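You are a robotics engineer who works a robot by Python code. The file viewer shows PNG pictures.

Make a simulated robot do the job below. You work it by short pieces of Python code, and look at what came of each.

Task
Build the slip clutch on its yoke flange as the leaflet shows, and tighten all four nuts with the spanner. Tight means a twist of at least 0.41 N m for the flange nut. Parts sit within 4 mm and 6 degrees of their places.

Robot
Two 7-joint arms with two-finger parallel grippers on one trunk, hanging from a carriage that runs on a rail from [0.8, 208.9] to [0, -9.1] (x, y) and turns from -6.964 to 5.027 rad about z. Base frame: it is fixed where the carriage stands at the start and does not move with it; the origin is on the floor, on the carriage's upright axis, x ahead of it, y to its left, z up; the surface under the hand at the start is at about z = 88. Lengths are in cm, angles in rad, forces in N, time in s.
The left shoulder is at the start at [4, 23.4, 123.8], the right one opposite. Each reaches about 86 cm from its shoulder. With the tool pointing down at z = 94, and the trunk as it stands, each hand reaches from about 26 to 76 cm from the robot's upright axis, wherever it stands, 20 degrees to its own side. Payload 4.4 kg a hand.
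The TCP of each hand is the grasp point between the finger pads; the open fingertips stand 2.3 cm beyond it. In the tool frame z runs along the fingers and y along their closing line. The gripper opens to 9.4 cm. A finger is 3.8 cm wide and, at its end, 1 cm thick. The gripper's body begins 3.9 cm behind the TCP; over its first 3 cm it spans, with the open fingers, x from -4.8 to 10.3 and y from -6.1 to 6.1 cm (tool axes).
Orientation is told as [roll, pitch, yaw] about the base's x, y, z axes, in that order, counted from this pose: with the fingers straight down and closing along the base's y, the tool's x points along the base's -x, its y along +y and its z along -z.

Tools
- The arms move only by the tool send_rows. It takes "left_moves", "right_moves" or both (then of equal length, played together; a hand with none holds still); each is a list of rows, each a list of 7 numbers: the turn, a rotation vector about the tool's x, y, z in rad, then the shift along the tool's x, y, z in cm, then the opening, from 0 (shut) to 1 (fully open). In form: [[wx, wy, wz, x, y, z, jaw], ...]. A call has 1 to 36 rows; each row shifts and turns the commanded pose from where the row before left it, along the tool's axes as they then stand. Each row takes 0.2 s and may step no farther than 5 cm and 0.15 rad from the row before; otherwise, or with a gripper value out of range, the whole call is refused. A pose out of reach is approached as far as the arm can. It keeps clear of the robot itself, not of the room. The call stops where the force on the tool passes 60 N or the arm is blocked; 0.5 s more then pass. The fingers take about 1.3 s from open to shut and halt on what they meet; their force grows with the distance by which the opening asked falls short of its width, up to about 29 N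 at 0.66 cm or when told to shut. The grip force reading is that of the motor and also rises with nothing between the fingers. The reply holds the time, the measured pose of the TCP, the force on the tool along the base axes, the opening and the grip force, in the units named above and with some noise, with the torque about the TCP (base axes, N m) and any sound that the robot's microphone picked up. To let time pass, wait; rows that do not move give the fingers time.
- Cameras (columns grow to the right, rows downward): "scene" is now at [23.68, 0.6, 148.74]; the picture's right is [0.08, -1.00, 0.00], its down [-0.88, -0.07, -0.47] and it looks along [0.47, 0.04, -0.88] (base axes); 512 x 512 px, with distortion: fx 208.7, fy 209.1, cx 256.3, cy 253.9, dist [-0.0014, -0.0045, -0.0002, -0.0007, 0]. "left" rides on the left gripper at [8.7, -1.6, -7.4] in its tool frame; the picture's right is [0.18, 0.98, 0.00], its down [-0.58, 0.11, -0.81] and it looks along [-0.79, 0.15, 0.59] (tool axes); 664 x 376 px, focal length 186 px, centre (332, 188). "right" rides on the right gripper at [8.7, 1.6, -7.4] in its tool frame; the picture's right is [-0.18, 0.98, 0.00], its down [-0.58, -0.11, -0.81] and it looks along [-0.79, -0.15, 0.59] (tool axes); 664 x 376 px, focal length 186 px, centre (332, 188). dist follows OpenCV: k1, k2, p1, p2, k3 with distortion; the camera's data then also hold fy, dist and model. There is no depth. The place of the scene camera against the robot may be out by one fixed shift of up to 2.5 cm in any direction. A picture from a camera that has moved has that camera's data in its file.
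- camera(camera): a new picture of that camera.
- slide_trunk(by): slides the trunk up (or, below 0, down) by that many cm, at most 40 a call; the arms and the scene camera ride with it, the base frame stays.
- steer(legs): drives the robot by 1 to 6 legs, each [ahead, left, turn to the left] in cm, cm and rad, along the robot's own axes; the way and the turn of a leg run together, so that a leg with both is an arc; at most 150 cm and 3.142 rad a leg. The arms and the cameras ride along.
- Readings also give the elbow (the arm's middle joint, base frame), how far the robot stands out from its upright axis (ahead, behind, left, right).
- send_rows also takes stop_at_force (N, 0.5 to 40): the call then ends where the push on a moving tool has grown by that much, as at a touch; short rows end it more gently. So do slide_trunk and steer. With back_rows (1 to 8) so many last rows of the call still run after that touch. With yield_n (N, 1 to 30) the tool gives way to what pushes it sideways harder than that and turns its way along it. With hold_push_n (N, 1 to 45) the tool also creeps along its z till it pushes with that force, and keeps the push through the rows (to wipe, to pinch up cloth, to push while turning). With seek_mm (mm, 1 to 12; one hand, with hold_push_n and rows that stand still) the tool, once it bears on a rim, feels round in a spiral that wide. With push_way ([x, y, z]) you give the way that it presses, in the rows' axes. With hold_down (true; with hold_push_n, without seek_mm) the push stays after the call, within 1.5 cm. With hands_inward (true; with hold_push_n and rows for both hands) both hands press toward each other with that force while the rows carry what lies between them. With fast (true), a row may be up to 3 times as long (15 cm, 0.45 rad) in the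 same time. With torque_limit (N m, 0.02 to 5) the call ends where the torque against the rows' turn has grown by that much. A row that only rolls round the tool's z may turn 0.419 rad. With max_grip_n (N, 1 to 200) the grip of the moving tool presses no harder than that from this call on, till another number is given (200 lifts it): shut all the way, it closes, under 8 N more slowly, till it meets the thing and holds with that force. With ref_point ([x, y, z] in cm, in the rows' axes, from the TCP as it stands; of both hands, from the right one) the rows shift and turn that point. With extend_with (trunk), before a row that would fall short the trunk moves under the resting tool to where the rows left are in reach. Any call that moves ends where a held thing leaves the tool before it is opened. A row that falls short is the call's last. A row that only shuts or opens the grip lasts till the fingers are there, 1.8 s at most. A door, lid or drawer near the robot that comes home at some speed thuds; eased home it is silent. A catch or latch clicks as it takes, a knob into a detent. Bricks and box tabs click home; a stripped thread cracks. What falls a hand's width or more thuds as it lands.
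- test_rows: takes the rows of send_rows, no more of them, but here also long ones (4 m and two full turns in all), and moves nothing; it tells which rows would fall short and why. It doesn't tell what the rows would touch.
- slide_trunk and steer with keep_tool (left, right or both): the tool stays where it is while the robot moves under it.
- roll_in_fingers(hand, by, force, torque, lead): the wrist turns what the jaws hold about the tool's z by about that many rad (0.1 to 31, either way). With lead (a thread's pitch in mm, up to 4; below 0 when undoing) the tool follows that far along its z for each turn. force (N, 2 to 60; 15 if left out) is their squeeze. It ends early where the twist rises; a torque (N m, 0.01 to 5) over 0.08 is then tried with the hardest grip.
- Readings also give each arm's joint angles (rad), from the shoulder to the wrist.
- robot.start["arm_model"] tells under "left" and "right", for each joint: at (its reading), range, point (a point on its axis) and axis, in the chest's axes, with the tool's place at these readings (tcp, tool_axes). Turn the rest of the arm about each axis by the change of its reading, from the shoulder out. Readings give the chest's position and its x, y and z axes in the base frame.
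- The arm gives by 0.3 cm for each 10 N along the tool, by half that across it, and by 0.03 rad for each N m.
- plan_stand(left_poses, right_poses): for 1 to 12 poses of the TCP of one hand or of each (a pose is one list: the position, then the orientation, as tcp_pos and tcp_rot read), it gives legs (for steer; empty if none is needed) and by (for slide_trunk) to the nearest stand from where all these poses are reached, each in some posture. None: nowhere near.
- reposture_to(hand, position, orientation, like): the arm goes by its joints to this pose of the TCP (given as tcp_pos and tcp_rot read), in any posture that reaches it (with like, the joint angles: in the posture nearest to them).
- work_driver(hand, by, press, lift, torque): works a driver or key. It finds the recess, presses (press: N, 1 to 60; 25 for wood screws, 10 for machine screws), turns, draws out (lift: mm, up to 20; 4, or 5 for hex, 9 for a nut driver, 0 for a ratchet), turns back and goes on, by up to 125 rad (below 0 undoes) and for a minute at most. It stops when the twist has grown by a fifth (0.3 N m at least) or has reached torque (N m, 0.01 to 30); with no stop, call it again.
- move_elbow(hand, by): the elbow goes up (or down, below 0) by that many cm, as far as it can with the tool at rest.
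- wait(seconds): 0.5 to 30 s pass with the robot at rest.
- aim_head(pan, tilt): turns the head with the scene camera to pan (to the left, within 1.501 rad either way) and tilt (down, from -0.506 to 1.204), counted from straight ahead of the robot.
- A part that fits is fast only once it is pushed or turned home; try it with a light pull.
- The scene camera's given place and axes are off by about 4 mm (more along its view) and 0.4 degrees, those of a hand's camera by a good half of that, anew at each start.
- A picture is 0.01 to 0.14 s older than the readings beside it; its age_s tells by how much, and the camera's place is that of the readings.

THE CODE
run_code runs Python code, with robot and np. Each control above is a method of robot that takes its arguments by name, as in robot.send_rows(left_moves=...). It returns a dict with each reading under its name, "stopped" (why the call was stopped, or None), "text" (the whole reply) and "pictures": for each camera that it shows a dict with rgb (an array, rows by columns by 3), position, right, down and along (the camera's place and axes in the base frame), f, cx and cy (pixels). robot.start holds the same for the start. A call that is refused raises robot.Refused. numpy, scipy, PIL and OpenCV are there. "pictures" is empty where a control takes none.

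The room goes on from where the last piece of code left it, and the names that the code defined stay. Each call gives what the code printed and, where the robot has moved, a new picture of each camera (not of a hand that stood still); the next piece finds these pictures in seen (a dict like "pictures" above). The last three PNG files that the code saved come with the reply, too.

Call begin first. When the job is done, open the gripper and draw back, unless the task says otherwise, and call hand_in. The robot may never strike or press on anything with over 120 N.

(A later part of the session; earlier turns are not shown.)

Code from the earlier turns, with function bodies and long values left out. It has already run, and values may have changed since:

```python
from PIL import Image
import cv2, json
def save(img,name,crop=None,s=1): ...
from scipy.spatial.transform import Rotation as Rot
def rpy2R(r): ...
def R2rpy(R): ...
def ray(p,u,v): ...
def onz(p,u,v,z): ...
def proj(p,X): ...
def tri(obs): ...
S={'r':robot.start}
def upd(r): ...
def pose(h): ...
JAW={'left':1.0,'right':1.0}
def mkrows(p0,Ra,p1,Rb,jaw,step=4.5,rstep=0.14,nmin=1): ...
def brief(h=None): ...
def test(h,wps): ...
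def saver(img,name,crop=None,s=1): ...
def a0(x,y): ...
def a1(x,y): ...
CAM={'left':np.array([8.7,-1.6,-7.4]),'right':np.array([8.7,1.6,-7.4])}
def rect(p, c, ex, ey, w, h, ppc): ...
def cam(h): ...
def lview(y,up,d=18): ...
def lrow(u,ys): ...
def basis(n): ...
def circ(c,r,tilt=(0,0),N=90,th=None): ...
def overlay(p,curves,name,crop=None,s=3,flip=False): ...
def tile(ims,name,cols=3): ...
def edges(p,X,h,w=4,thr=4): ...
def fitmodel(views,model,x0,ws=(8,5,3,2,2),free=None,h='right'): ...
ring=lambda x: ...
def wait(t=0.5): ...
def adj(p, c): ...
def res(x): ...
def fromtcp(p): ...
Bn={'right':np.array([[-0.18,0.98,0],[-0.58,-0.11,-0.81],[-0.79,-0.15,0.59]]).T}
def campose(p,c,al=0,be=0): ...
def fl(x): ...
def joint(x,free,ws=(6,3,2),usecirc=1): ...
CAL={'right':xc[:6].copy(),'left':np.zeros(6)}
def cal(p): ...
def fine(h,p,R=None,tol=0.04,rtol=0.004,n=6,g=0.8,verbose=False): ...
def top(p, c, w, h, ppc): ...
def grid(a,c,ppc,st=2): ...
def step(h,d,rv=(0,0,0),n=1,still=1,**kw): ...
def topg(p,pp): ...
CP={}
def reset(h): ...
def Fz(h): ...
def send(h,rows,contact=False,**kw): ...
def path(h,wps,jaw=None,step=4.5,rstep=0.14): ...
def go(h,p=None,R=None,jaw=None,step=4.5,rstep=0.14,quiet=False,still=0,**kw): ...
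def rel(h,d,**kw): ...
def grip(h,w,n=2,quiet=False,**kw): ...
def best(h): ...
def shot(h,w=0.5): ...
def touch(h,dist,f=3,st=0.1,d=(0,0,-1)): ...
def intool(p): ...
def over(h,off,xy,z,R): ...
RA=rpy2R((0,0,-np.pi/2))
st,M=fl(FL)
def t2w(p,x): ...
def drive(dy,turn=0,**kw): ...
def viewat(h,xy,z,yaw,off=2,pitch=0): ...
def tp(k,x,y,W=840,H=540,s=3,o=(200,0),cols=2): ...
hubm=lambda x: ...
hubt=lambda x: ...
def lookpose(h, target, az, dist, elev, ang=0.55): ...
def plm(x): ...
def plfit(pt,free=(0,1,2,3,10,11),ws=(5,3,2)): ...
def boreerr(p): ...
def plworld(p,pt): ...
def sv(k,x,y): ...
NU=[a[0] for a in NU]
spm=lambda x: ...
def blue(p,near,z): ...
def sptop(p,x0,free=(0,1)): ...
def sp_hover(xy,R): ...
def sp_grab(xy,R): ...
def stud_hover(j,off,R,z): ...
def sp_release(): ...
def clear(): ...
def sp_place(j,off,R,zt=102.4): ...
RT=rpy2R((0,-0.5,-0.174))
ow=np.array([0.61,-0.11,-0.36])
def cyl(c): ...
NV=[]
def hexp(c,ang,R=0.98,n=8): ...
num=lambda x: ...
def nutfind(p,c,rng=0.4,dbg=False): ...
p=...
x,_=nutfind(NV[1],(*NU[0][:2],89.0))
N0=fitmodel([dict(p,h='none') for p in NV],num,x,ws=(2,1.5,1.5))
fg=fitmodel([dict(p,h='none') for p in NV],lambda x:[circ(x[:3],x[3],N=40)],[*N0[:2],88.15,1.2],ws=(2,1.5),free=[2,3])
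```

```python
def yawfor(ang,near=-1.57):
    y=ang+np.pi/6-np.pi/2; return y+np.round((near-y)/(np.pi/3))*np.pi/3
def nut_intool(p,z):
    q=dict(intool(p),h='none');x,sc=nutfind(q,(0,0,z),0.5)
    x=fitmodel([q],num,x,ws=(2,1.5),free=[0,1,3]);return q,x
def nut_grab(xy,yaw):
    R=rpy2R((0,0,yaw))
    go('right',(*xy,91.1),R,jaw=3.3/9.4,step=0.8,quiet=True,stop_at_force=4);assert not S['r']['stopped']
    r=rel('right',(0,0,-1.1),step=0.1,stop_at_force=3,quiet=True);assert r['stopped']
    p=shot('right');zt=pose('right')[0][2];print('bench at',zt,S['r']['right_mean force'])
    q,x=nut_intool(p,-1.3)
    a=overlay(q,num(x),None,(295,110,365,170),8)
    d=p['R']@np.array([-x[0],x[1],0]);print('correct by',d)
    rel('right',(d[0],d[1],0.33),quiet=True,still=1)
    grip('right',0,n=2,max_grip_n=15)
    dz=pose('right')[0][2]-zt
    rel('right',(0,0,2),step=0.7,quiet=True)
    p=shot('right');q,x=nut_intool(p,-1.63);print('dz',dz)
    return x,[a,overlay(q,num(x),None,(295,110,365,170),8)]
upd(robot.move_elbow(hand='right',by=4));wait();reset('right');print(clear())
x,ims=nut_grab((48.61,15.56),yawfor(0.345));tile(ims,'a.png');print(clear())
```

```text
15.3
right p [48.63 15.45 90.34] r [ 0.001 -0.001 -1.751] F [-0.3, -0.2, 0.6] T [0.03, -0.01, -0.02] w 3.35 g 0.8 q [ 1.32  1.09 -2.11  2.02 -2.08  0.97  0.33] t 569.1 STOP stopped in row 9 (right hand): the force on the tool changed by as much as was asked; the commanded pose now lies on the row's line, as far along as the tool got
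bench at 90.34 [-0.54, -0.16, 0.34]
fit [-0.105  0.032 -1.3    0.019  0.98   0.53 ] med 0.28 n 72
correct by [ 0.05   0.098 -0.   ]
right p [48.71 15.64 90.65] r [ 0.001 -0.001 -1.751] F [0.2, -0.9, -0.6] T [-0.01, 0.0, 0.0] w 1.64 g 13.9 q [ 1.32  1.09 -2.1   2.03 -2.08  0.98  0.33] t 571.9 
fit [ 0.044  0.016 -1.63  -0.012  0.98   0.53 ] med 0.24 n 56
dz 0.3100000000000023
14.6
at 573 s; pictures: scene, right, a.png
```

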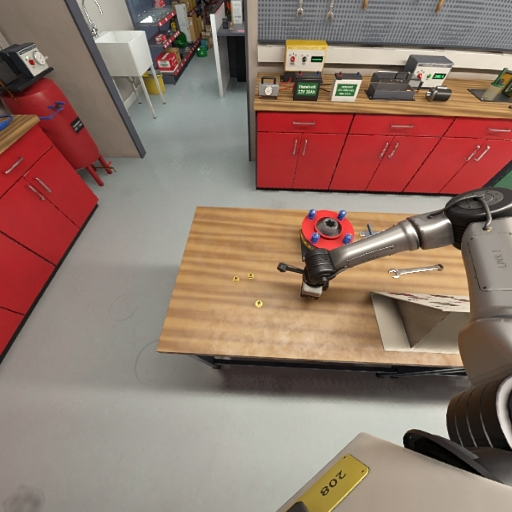

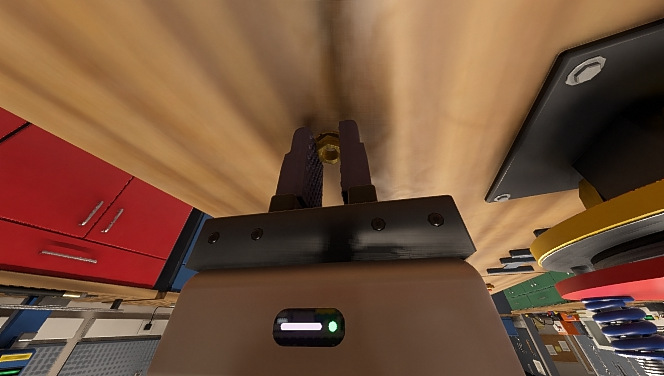

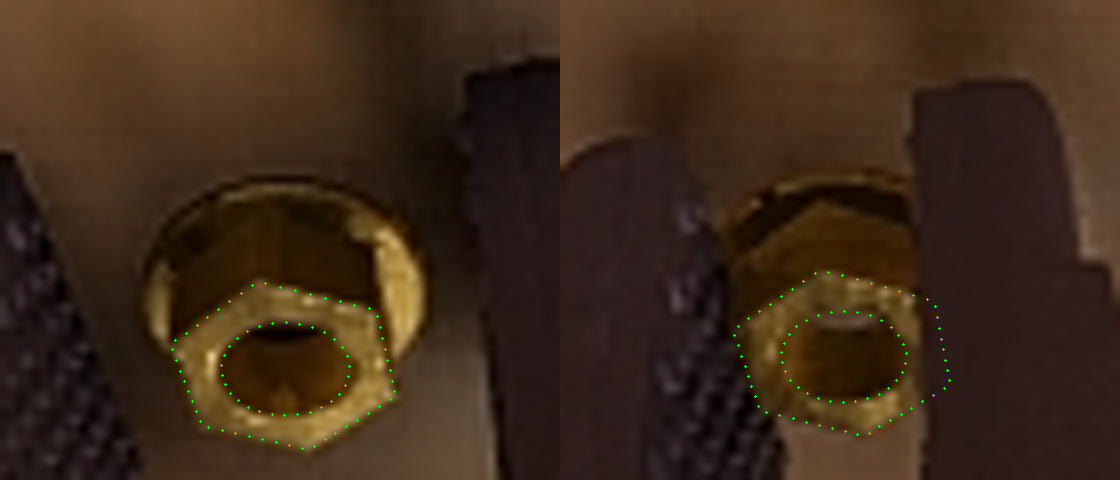

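```python
ZT=102.8
def studfit(p,xy):
    q=dict(p,h='none');a=top(p,(*xy,ZT),2.4,2.4,60).astype(np.float32).mean(2)
    Y,X=np.mgrid[-30:31,-30:31];r=np.hypot(X,Y)/60
    K=(r<0.3)/(r<0.3).sum()-((r>0.37)&(r<0.47))/((r>0.37)&(r<0.47)).sum()
    f=cv2.filter2D(a,-1,K.astype(np.float32));w=f[47:98,47:98];v,u=np.unravel_index(w.argmax(),w.shape)
    c=np.array([xy[0]-(v+47-72)/60,xy[1]-(u+47-72)/60,ZT]);return c,w.max()
def nut_hover(j,yaws):
    rel('right',(0,0,109-CP['right'][0][2]),step=3,quiet=True)
    out=[];ims=[]
    for k,y in enumerate(yaws):
        if k==0: go('right',(*st[j,:2],109),(0,0,y),step=3,quiet=True)
        go('right',(*st[j,:2],108),(0,0,y),step=1,quiet=True)
        p=shot('right');c,sc=studfit(p,st[j,:2]);out.append(c)
        print('stud',c[:2]-st[j,:2],round(float(sc)),'rel tool',p['R'].T@(c-p['tcp']),'M-C',pose('right')[0]-CP['right'][0],'q7',S['r']['right_joint angles'][6])
        ims.append(overlay(p,[circ(c,0.33,N=12)],None,(295,85,365,165),7))
    return out,ims
out,ims=nut_hover(0,(-1.57,0.3));tile(ims,'a.png');print(S['r']['text'])
```

```text
stud [0.    0.117] 137 rel tool [0.204 0.041 5.166] M-C [-0.055 -0.107 -0.052] q7 -0.651
stud [-0.417 -0.233] 52 rel tool [ 0.506 -0.074  5.177] M-C [ 0.063 -0.029 -0.034] q7 -2.52
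time_s: 581.9
left_tcp_pos: [24.94, 74.13, 132.68]
left_tcp_rot: [0.0, -0.001, 0.594]
left_wrist_force: [0.1, 0.2, 0.3]
left_mean force: [-0.07, -0.79, 0.26]
left_torque: [0.0, 0.0, -0.03]
left_width: 9.39
left_gripper_force: 0.1
left_joint angles: [1.606, 0.894, -1.148, 1.806, -1.435, 2.002, -2.192]
left_elbow: [-3.87, 81.52, 134.55]
right_tcp_pos: [64.5, 2.06, 107.96]
right_tcp_rot: [0.002, 0.001, 0.294]
right_wrist_force: [0.1, -0.2, 0.1]
right_mean force: [0.19, -0.15, -0.21]
right_torque: [-0.01, 0.0, 0.03]
right_width: 1.64
right_gripper_force: 14.4
right_joint angles: [1.501, 1.47, -1.735, 1.785, -1.627, 1.344, -2.52]
right_elbow: [42.69, -21.22, 131.62]
trunk travel left (down, up): [-46.3, 30.7]
robot x, y, heading: [-0.35, 22.66, 0.595]
stands out: [54.7, 9.4, 58.8, 66.8]
chest position: [0.13, 22.72, 132.72]
chest axes: [[0.8294, 0.5587, 0.0], [-0.5587, 0.8294, 0.0], [0.0, 0.0, 1.0]]
head pan, tilt: [-0.552, 1.002]
at 582 s; pictures: scene, right, a.png
```

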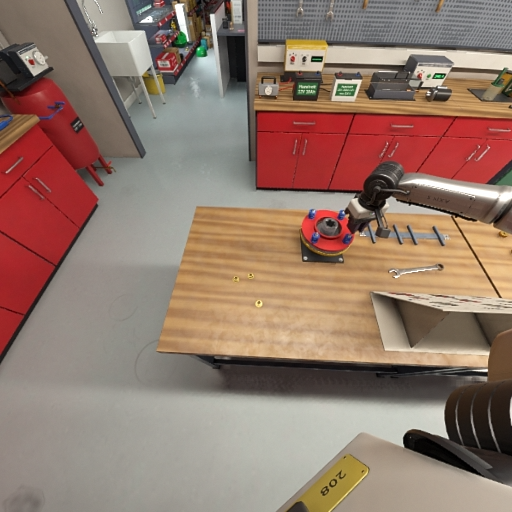

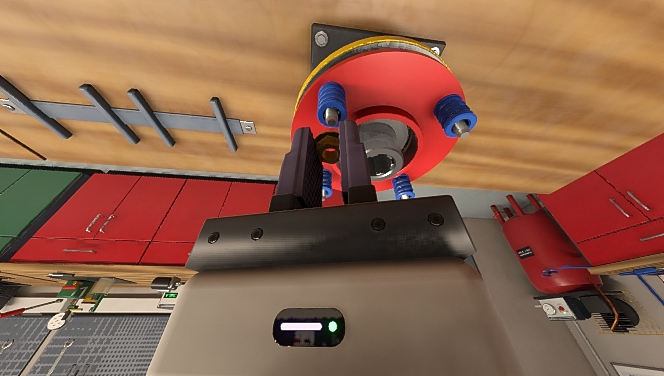

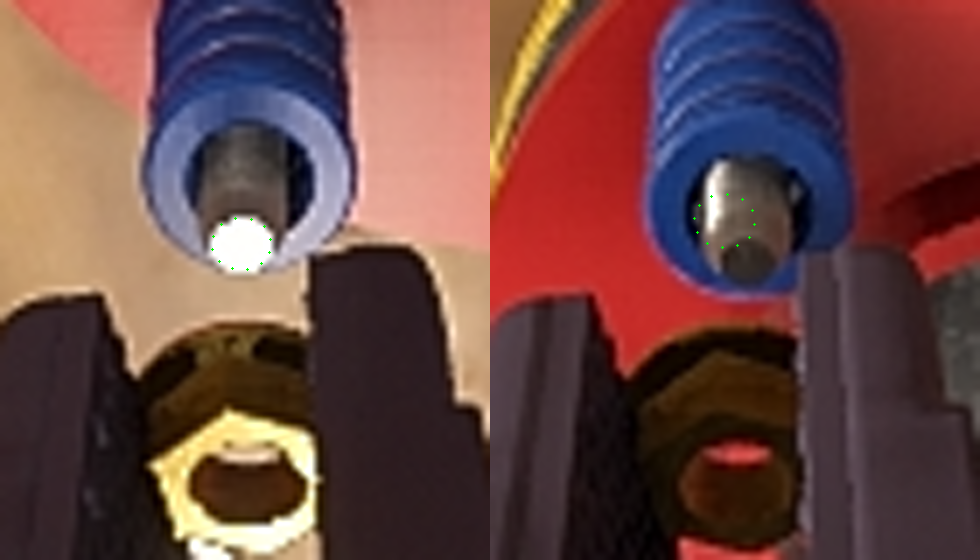

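```python
p=shot('right',0);c=onz(p,331.0,122.4,ZT);print(c[:2]-st[0,:2],p['R'].T@(c-p['tcp']))
RN=rpy2R((0,0,0.3))
tgt=st[0,:2]+[0.02,0.08]
go('right',(*tgt,106.0),RN,step=0.5,quiet=True)
touch('right',1.6,f=3);print(S['r']['right_mean force'])
p=shot('right',0);q,x=nut_intool(p,-1.63);overlay(q,num(x),'a.png',(295,95,365,175),8);
```

```text
[0.109 0.049] [-0.079  0.042  5.177]
right p [ 64.41   2.02 105.12] r [-0.002  0.001  0.293] F [0.9, -2.3, 1.0] T [-0.1, -0.01, -0.01] w 1.64 g 13.7 q [ 1.45  1.45 -1.76  1.77 -1.65  1.27 -2.51] t 585.7 STOP stopped in row 11 (right hand): the force on the tool changed by as much as was asked; the commanded pose now lies on the row's line, as far along as the tool got
right p [ 64.41   2.02 105.12] r [-0.002  0.001  0.293] F [-0.1, -1.8, -0.4] T [-0.11, -0.04, -0.03] w 1.64 g 13.4 q [ 1.45  1.45 -1.76  1.77 -1.65  1.27 -2.51] t 586.3 
[-0.18, -2.4, 0.06]
fit [ 0.051 -0.051 -1.63   0.023  0.98   0.53 ] med 0.23 n 61
at 586 s; pictures: scene, right, a.png
```

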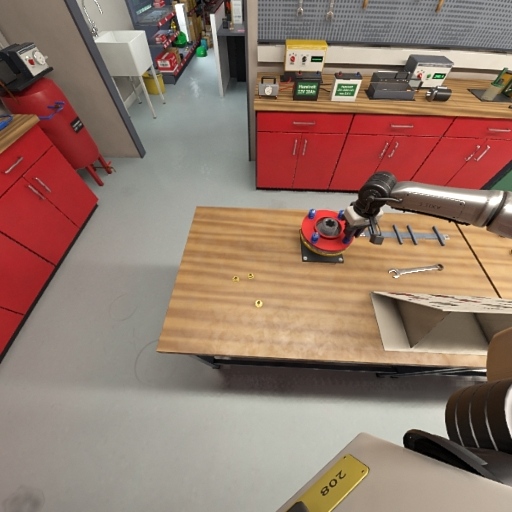

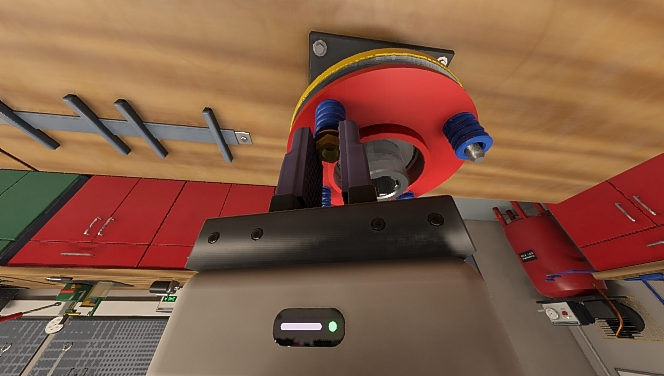

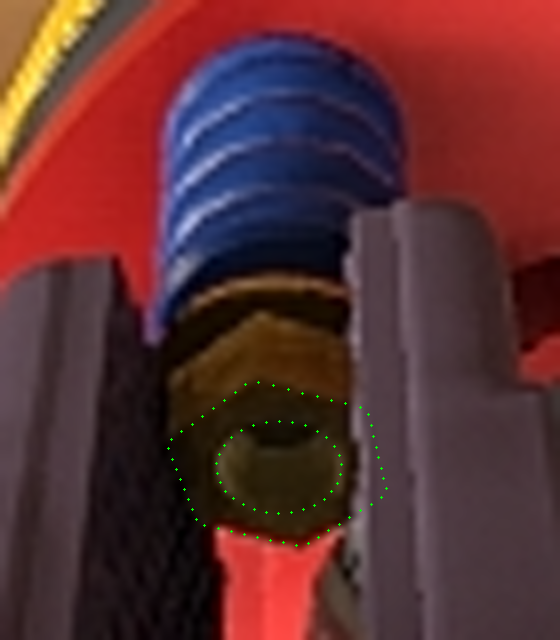

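```python
def spin(a,push=4,tl=0.3,st_=0.3):
    n=int(np.ceil(abs(a)/st_))
    r=send('right',[[0,0,a/n,0,0,0,JAW['right']]]*n,hold_push_n=push,torque_limit=tl);brief('right');return r
r=spin(2.6);print(r['text'].split('time_s')[0])
if not r['stopped']: r=spin(2.6)
p=shot('right');save(p,'a.png',(280,80,380,190),8)
```

```text
right p [ 64.41   2.12 105.04] r [ 0.001 -0.003 -2.295] F [1.5, -2.8, 1.7] T [-0.06, 0.05, 0.02] w 1.64 g 13.5 q [ 1.32  1.45 -1.61  1.77 -1.66  1.29  0.08] t 588.5 

right p [ 64.45   2.11 105.02] r [-0.001 -0.002  1.382] F [-0.9, -1.6, 5.2] T [-0.09, 0.0, 0.04] w 1.64 g 14.1 q [ 1.19  1.45 -1.48  1.77 -1.67  1.3   2.68] t 590.7
at 591 s; pictures: scene, right, a.png
```

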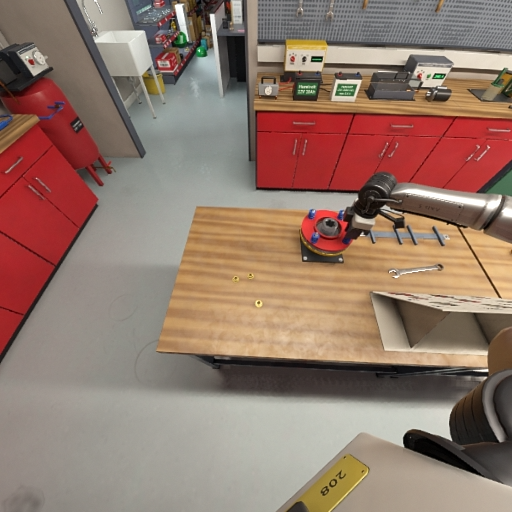

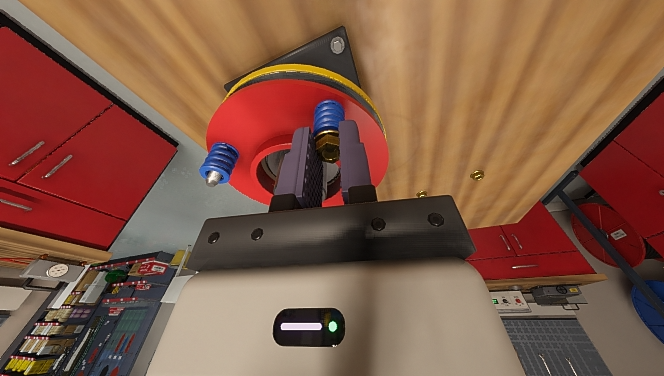

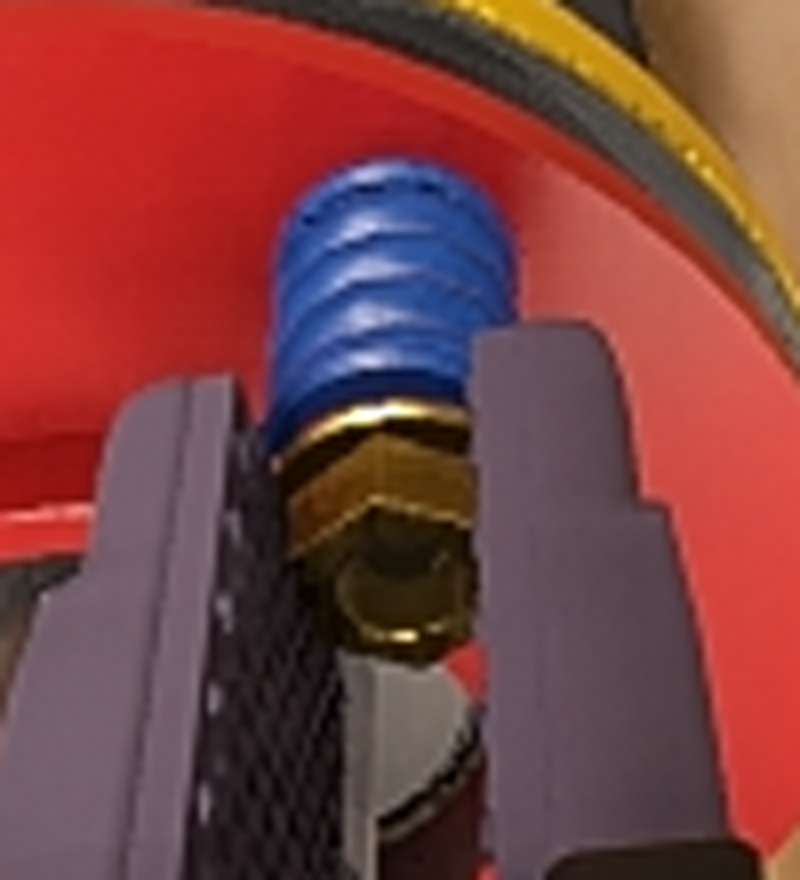

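```python
wait(0.6);print(S['r']['right_mean force'],pose('right')[0])
for i in range(3):
    rel('right',(0,0,0.13),contact=True,quiet=True);wait(0.6);F=S['r']['right_mean force'];print(F,pose('right')[0])
    if F[2]<-2.5: break
```

```text
[-1.84, -2.57, 4.63] [ 64.45   2.11 105.02]
[-0.09, -2.43, -0.51] [ 64.44   2.11 105.02]
[1.07, -2.71, -2.39] [ 64.44   2.11 105.02]
[2.59, -2.55, -7.27] [ 64.44   2.11 105.02]
at 595 s; pictures: scene
```

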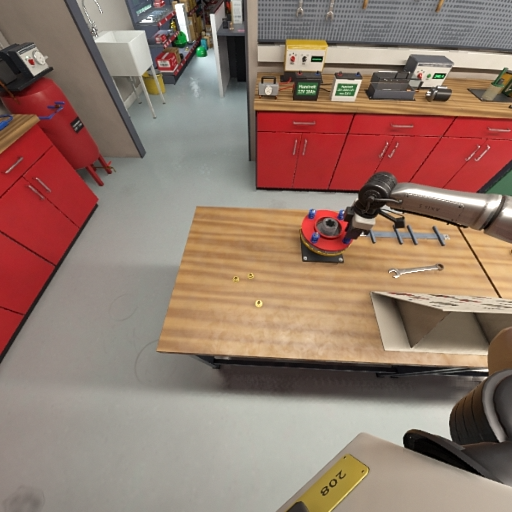

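```python
rel('right',(0,-0.06,-0.26),contact=True,quiet=True);wait(0.6);print(S['r']['right_mean force'])
def roll(by,**kw):
    r=upd(robot.roll_in_fingers(hand='right',by=by,lead=1.5,**kw));reset('right');JAW['right']=S['r']['right_width']/9.4
    print([l for l in r['text'].split('\n') if not l.startswith(('left_','right_','trunk','robot x','stands','chest','head'))]);brief('right');return r
r=roll(16,force=12,torque=0.06)
p=shot('right');save(p,'a.png',(280,80,380,190),8)
```

```text
[0.89, -0.98, -2.93]
['time_s: 659.3', 'fingers rolled: 16.005', 'strokes: 7']
right p [ 64.53   2.26 104.54] r [-0.012 -0.005 -2.054] F [-0.4, -0.4, -1.1] T [0.0, 0.04, 0.0] w 2.66 g 0.1 q [ 0.56  1.39 -0.76  1.75 -1.74  1.42 -0.19] t 659.3
at 660 s; pictures: scene, right, a.png
```

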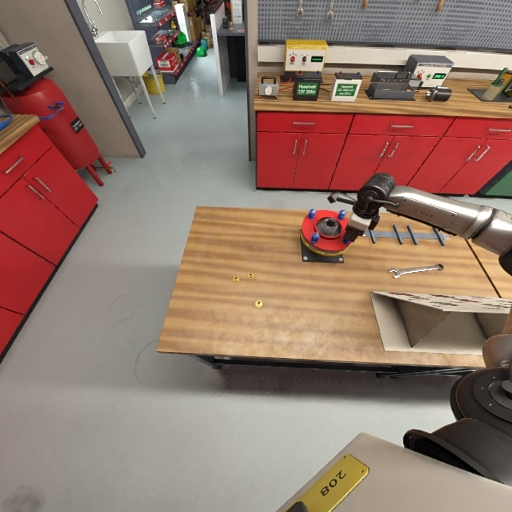

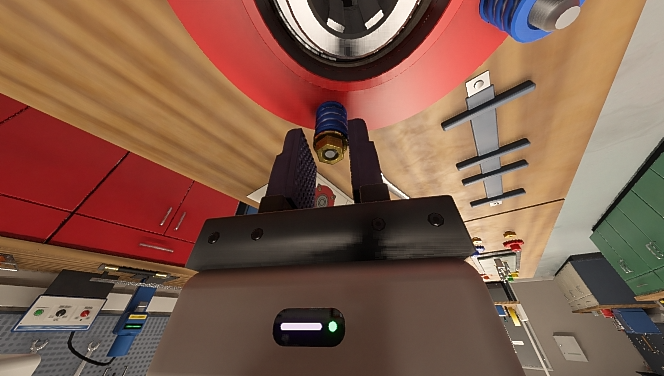

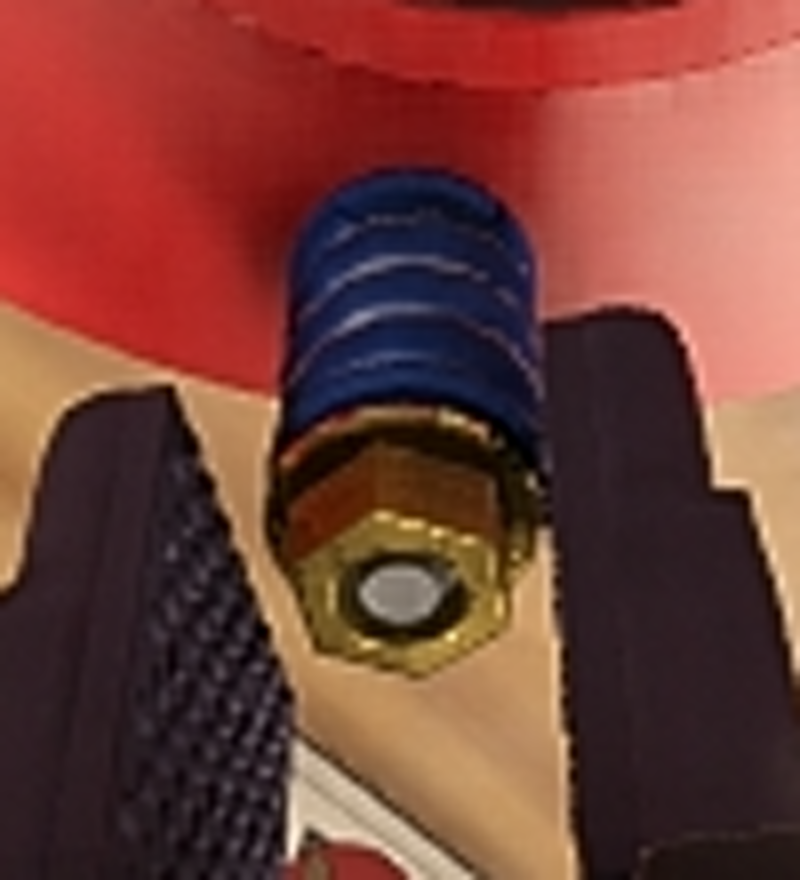

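```python
print(S['r']['right_elbow'],clear())
q,x=nut_intool(p,-1.63)
s=fitmodel([dict(p,h='none')],lambda x:[circ(x[:3],0.33,N=20)],[*st[0,:2],102.8],ws=(3,2),free=[0,1])
print(p['R'].T@(s-p['tcp']))
rel('right',(0,0,3),step=0.7,quiet=True)
upd(robot.move_elbow(hand='right',by=14));wait();reset('right');brief('right');print(S['r']['right_elbow'],clear())
```

```text
[42.43, -21.15, 126.5] 12.9
fit [ 0.092  0.029 -1.63   1.042  0.98   0.53 ] med 0.25 n 68
fit [ 64.457   2.107 102.8  ] med 0.05 n 20
[-0.161  0.027  1.741]
right p [ 64.59   2.31 107.54] r [-0.018 -0.008 -2.054] F [-0.2, 0.5, 0.1] T [0.01, -0.01, 0.0] w 2.66 g 0.0 q [ 1.71  1.44 -2.03  1.76 -1.6   1.26 -0.17] t 664.9 
[43.59, -20.36, 134.01] 19.3
at 665 s; pictures: scene, right
```

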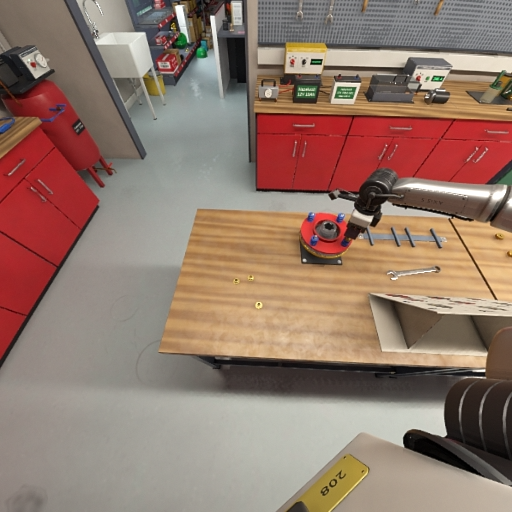

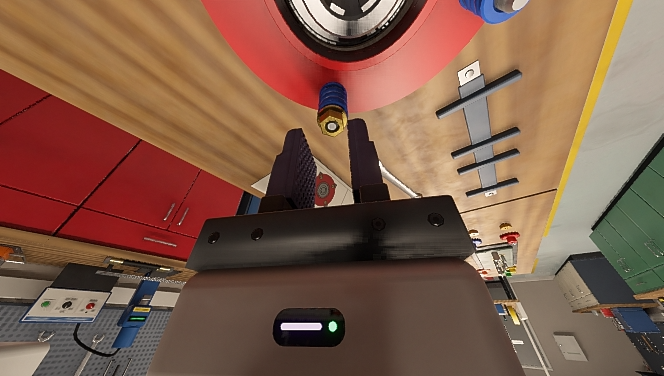

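```python
import time;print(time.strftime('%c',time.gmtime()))
SXY=st[:,:2].copy();SXY[0]=[64.45,2.11]
def yawnow(): return R2rpy(pose('right')[1])[2]
def stroke(j,yaw0,z,a=5*np.pi/3,tl=0.1):
    # open, turn back to yaw0 (by the short way in joint 7), grip the flats, turn clockwise
    grip('right',3.1,n=1,quiet=True)
    y=yawnow();y=y-2*np.pi if y>yaw0+0.3 else y
    wps=[((*SXY[j],z),(0,0,v)) for v in np.linspace(y,yaw0,4)[1:]]
    send('right',path('right',wps,rstep=0.145))
    grip('right',0,n=1,max_grip_n=15,quiet=True);w=S['r']['right_width'];print('regrip w',w,S['r']['right_wrist_force'],pose('right')[0]);assert 1.5<w<1.85
    r=spin(a,push=2,tl=tl);return r
go('right',(*SXY[0],107),(0,0,0.04),jaw=3.1/9.4,quiet=True)
go('right',(*SXY[0],104.6),(0,0,0.04),step=0.4,stop_at_force=3)
r=stroke(0,0.04,104.6)
if not r['stopped']: r=stroke(0,0.04,pose('right')[0][2])
print(clear())
p=shot('right');save(p,'a.png',(280,80,380,190),8)
```

```text
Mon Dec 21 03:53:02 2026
right p [ 64.35   2.12 104.53] r [ 0.003 -0.002  0.036] F [-0.1, 0.7, 0.8] T [-0.01, -0.01, -0.03] w 3.07 g 0.1 q [ 1.55  1.43 -1.93  1.75 -1.65  1.19 -2.25] t 669.9 
regrip w 1.67 [-0.2, 2.5, 0.5] [ 64.34   2.19 104.51]
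right p [ 64.52   2.14 104.38] r [-0.004 -0.001  1.083] F [2.2, -0.2, 1.7] T [0.05, 0.04, 0.01] w 1.67 g 13.7 q [ 1.26  1.43 -1.62  1.74 -1.68  1.23  2.98] t 676.4 
regrip w 2.32 [-0.4, 0.2, 1.5] [ 64.35   2.18 104.23]
Traceback (most recent call last):
  File "code83", line 16, in <module>
    if not r['stopped']: r=stroke(0,0.04,pose('right')[0][2])
                           ~~~~~~^^^^^^^^^^^^^^^^^^^^^^^^^^^^
  File "code83", line 11, in stroke
    grip('right',0,n=1,max_grip_n=15,quiet=True);w=S['r']['right_width'];print('regrip w',w,S['r']['right_wrist_force'],pose('right')[0]);assert 1.5<w<1.85
                                                                                                                                                 ^^^^^^^^^^
AssertionError
at 686 s; pictures: scene, right
```

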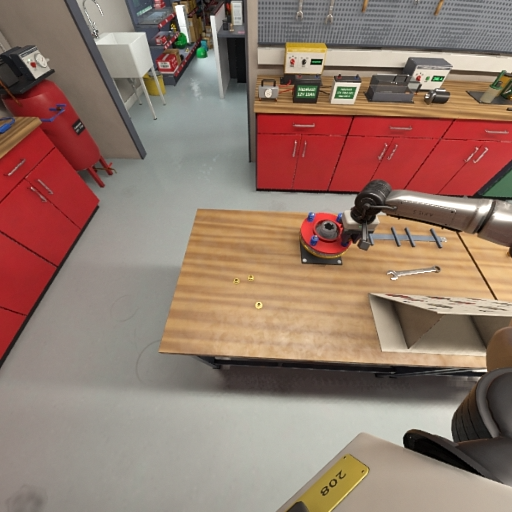

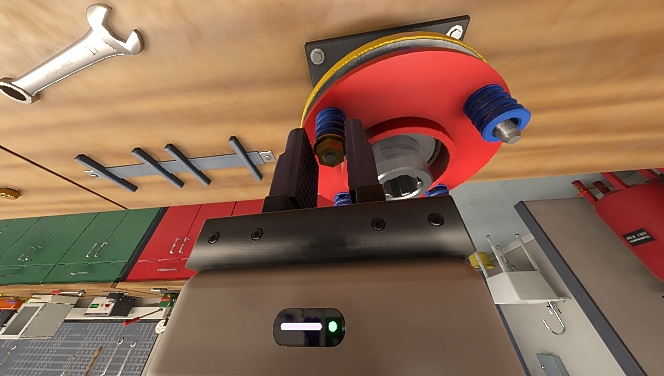

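```python
def stroke(j,yaw0,z,a=4*np.pi/3,tl=0.1):
    grip('right',3.1,n=1,quiet=True)
    y=yawnow();y=y-2*np.pi if y>yaw0+0.3 else y
    wps=[((*SXY[j],z),(0,0,v)) for v in np.linspace(y,yaw0,4)[1:]]
    send('right',path('right',wps,rstep=0.145))
    for k in range(3):
        grip('right',0,n=1,max_grip_n=15,quiet=True);w=S['r']['right_width'];print('regrip w',w,S['r']['right_wrist_force'],pose('right')[0])
        if w<2.1: break
        grip('right',3.1,n=1,quiet=True);rel('right',(0,0,0.2),quiet=True)
    assert 1.5<w<2.05
    return spin(a,push=2,tl=tl)
r=stroke(0,0.04,104.5)
if not r['stopped']: r=stroke(0,0.04,104.42)
print(clear())
p=shot('right');save(p,'a.png',(280,80,380,190),8)
```

```text
regrip w 1.64 [-0.3, 0.5, 0.1] [ 64.32   2.2  104.58]
right p [ 64.52   2.12 104.34] r [-0.005  0.01  -2.875] F [2.6, -0.3, -0.2] T [-0.03, -0.05, -0.1] w 1.65 g 13.9 q [ 0.98  1.43 -1.29  1.74 -1.71  1.27  0.65] t 691.9 STOP stopped in row 11 (right hand): the torque grew by the amount asked; the commanded pose is now the measured one
16.2
at 692 s; pictures: scene, right, a.png
```

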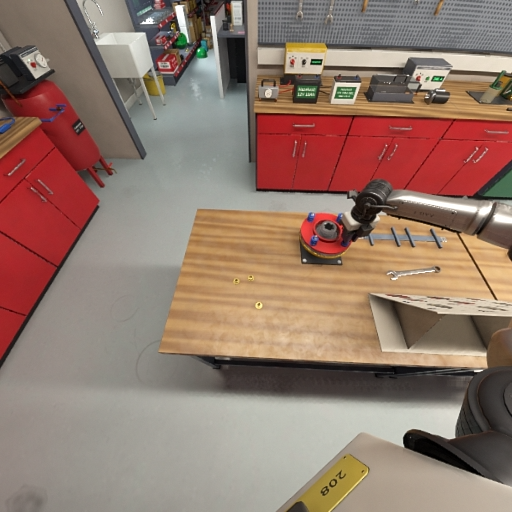

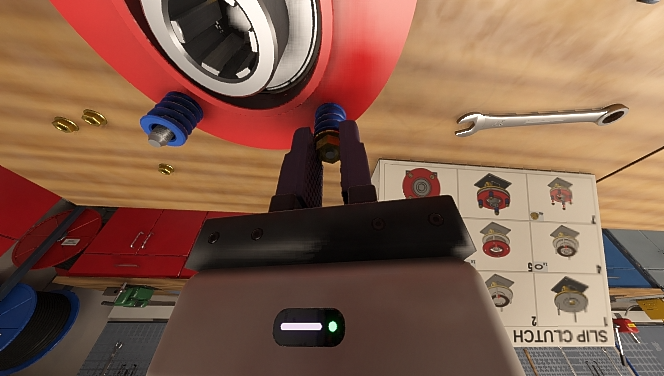

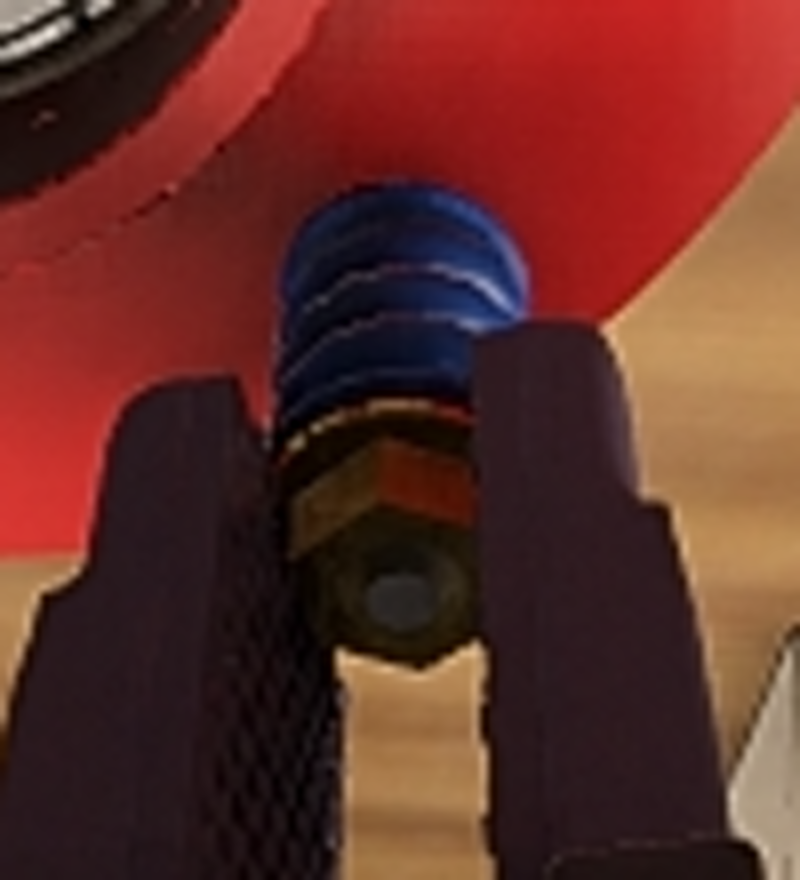

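```python
def tq(n=8):
    T=[];F=[]
    for i in range(n):
        wait(0.5);T.append(S['r']['right_torque']);F.append(S['r']['right_mean force'])
    return np.mean(T,0),np.mean(F,0)
print(tq(4))
NYAW={0:yawnow()}
def nut_release():
    grip('right',3.1,n=1,quiet=True)
    r=rel('right',(0,0,2),step=0.5,stop_at_force=4,quiet=True);assert not r['stopped']
    rel('right',(0,0,110-CP['right'][0][2]),step=2,quiet=True)
    y=yawnow();y=y-2*np.pi if y>0.6 else y
    send('right',path('right',[(None,(0,0,v)) for v in np.linspace(y,-1.57,3)[1:]]))
def elbow_up(by=10):
    upd(robot.move_elbow(hand='right',by=by));wait();reset('right');print('elbow',S['r']['right_elbow'],clear(),np.round(S['r']['right_joint angles'],2))
def nut_look(xy):
    go('right',(*xy,110),RA,quiet=True,jaw=3.3/9.4);go('right',(*xy,100),RA,step=3,quiet=True)
    if S['r']['right_joint angles'][0]<1.45: elbow_up(5)
    go('right',(*xy,94),RA,step=2,quiet=True)
    p=shot('right');x,sc=nutfind(p,(*xy,89.0),0.5);x=fitmodel([dict(p,h='none')],num,x,ws=(2,1.5),free=[0,1,3]);print(sc,clear())
    return x,overlay(p,num(x),None,(295,85,365,145),8)
nut_release();elbow_up(5)
xn,a=nut_look(NU[1][:2]);Image.fromarray(a).save('a.png')
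```

```text
(array([ 0.   , -0.07 , -0.048]), array([2.445, 0.2  , 0.21 ]))
elbow [42.8, -21.44, 132.58] 18.3 [ 1.23  1.47 -1.44  1.79 -1.65  1.38 -0.65]
elbow [53.24, 1.2, 125.08] 16.9 [ 1.32  0.77 -1.78  2.06 -1.92  1.32  0.37]
fit [44.636 31.825 89.     0.456  0.98   0.53 ] med 0.29 n 73
126.4901682165671 15.7
at 709 s; pictures: scene, right, a.png
```

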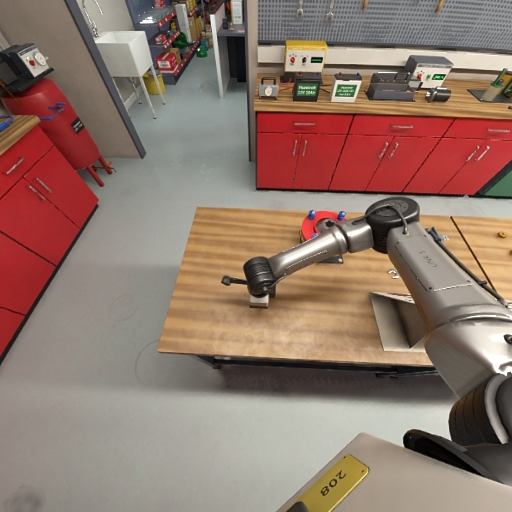

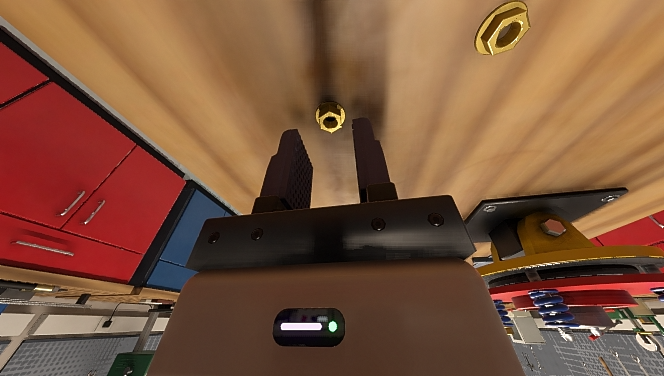

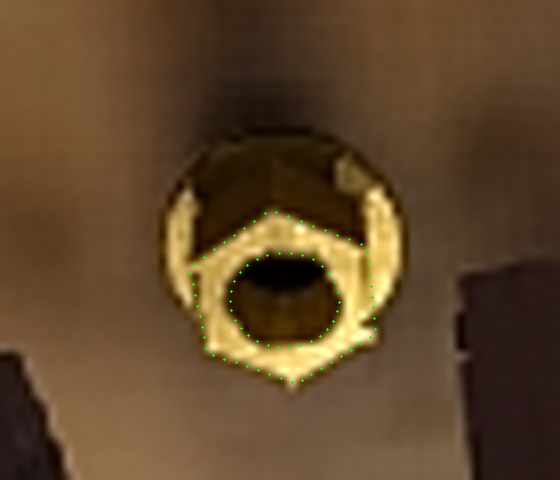

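```python
x,ims=nut_grab(xn[:2],yawfor(xn[3]));print(clear());assert S['r']['right_width']<1.8
out,im2=nut_hover(2,(-1.57,0.35));tile(ims+im2,'a.png',4)
```

```text
right p [44.48 31.76 90.22] r [-0.003 -0.004 -1.635] F [-1.2, 0.1, -0.7] T [0.03, 0.0, 0.0] w 3.27 g 0.0 q [ 1.15  0.7  -1.82  1.87 -2.06  1.2   0.39] t 713.4 STOP stopped in row 11 (right hand): the force on the tool changed by as much as was asked; the commanded pose now lies on the row's line, as far along as the tool got
bench at 90.22 [-0.26, -0.34, 0.47]
fit [ 0.027  0.117 -1.3    1.052  0.98   0.53 ] med 0.26 n 62
correct by [ 0.116 -0.034 -0.   ]
right p [44.62 31.79 90.8 ] r [-0.003 -0.004 -1.635] F [0.2, 0.0, -0.8] T [-0.01, -0.01, 0.03] w 1.66 g 13.9 q [ 1.15  0.7  -1.82  1.87 -2.06  1.2   0.39] t 715.9 
fit [ 0.127  0.064 -1.63   0.044  0.98   0.53 ] med 0.29 n 55
dz 0.5799999999999983
15.0
stud [-0.183 -0.033] 165 rel tool [ 0.008 -0.108  5.164] M-C [-0.045 -0.089 -0.068] q7 -0.754
stud [0.417 0.417] 36 rel tool [-0.582  0.279  5.171] M-C [-0.043 -0.073 -0.042] q7 -2.676
at 727 s; pictures: scene, right
```

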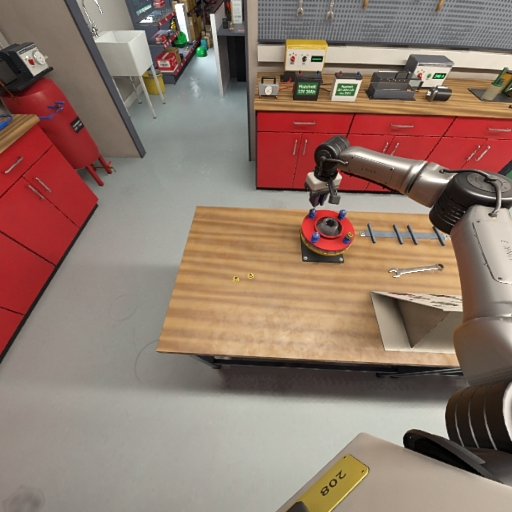

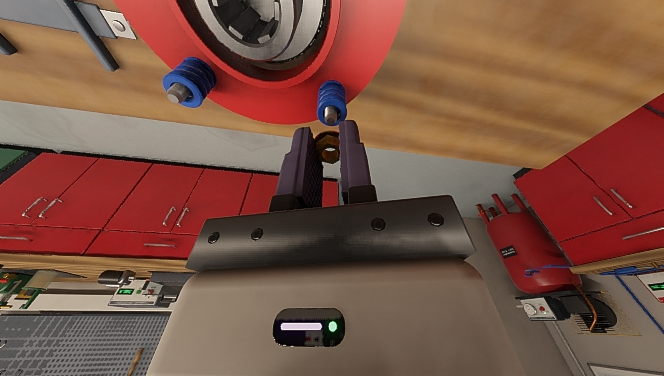

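```python
p=shot('right');b=overlay(p,[circ((*st[2,:2],ZT),0.33,N=12)],None,(295,85,365,165),7)
tile(ims+[im2[0],b],'b.png',2)
```

```text
at 727 s; pictures: scene, b.png
```

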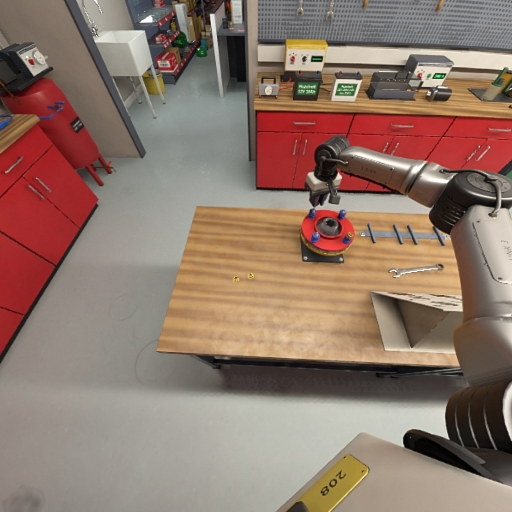

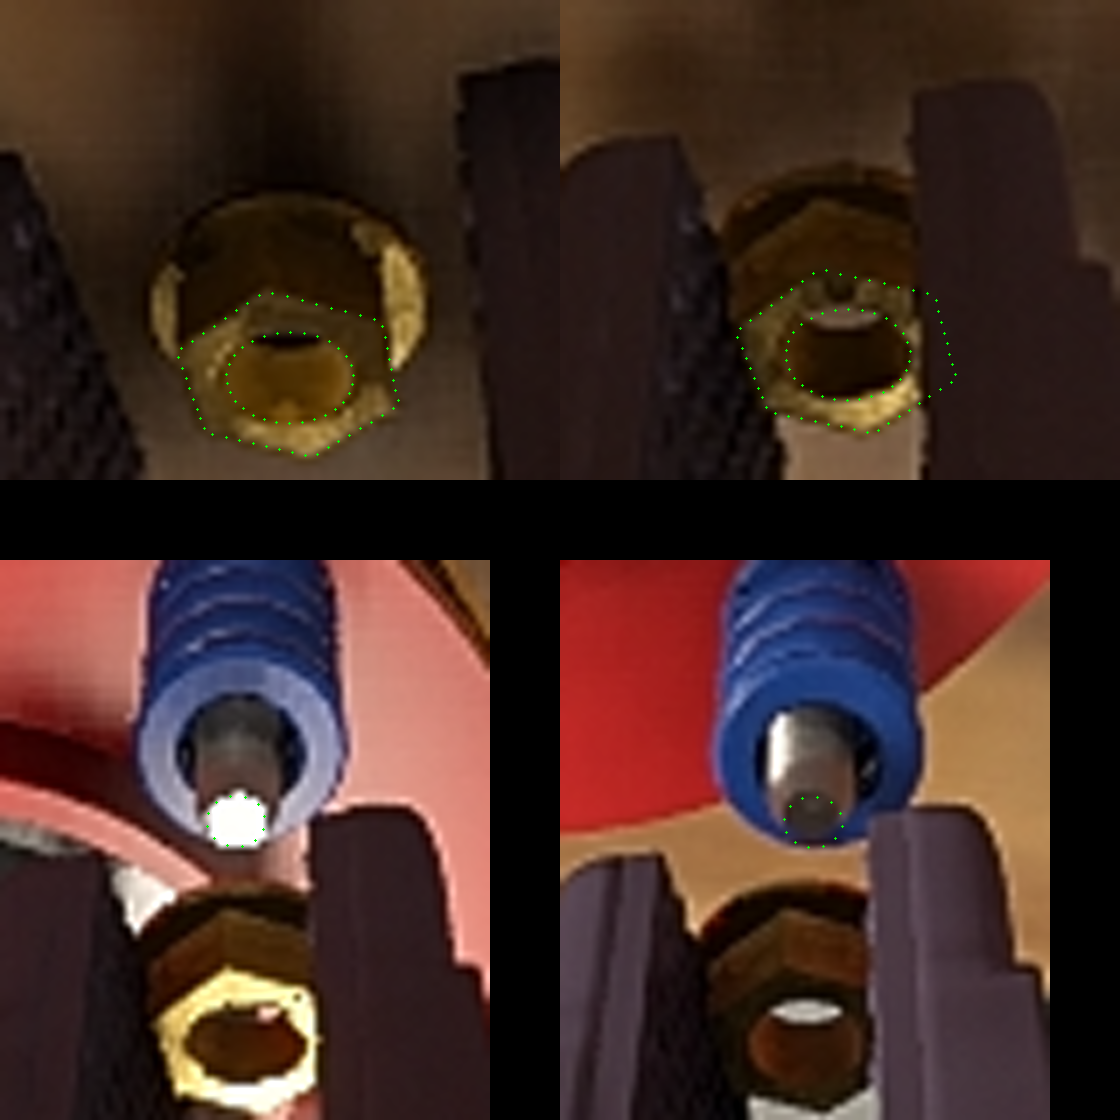

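```python
def intool(p):
    q=dict(p);F=np.diag([-1.,1,-1]);h=p['h'];c=CAL[h]
    q['position']=F@(CAM[h]+c[:3]);q['right'],q['down'],q['along']=(F@Bn[h]@Rot.from_rotvec(c[3:6]).as_matrix()).T
    return q
def nut_start(j,tgt,yaw):
    R=rpy2R((0,0,yaw))
    go('right',(*tgt,106.1),R,step=0.5,quiet=True)
    r=rel('right',(0,0,-1.7),step=0.1,stop_at_force=3,quiet=True);wait(0.6);z0=pose('right')[0][2];print('touch',pose('right')[0],S['r']['right_mean force'])
    assert r['stopped']
    return z0
def nut_turn1():
    r=spin(5*np.pi/3);assert not r['stopped']
    wait(0.6);print(S['r']['right_mean force']);P=pose('right')[0];k=0
    for i in range(4):
        rel('right',(0,0,0.13),contact=True,quiet=True);k+=1;wait(0.6);F=S['r']['right_mean force'];print(F,pose('right')[0])
        if F[2]<-2.5: break
    rel('right',(0,0,-0.13),contact=True,quiet=True)
    return F[2]<-2.5,P
z0=nut_start(2,st[2,:2]+[-0.08,0.0],0.35)
if z0<105.45:
    ok,Pn=nut_turn1();print(ok)
p=shot('right');save(p,'a.png',(280,80,380,190),8)
```

```text
right p [ 75.53  13.09 105.09] r [0.001 0.001 0.348] F [-0.3, 0.6, -0.6] T [-0.03, -0.05, 0.0] w 1.66 g 13.8 q [ 1.4   1.03 -1.63  1.25 -1.59  1.35 -2.68] t 731.8 STOP stopped in row 14 (right hand): the force on the tool changed by as much as was asked; the commanded pose now lies on the row's line, as far along as the tool got
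touch [ 75.53  13.09 105.09] [-0.05, -0.04, 0.5]
right p [ 75.59  13.14 105.09] r [-0.003  0.     1.396] F [0.5, -0.3, 3.9] T [0.01, 0.03, -0.01] w 1.66 g 13.8 q [ 1.28  1.03 -1.44  1.25 -1.68  1.41  2.56] t 736.4 
[1.04, -0.27, 3.66]
[2.46, 0.41, 1.83] [ 75.58  13.14 105.09]
[3.67, 0.27, -0.26] [ 75.58  13.14 105.09]
[5.77, 0.69, -4.7] [ 75.58  13.14 105.1 ]
True
at 741 s; pictures: scene, right, a.png
```

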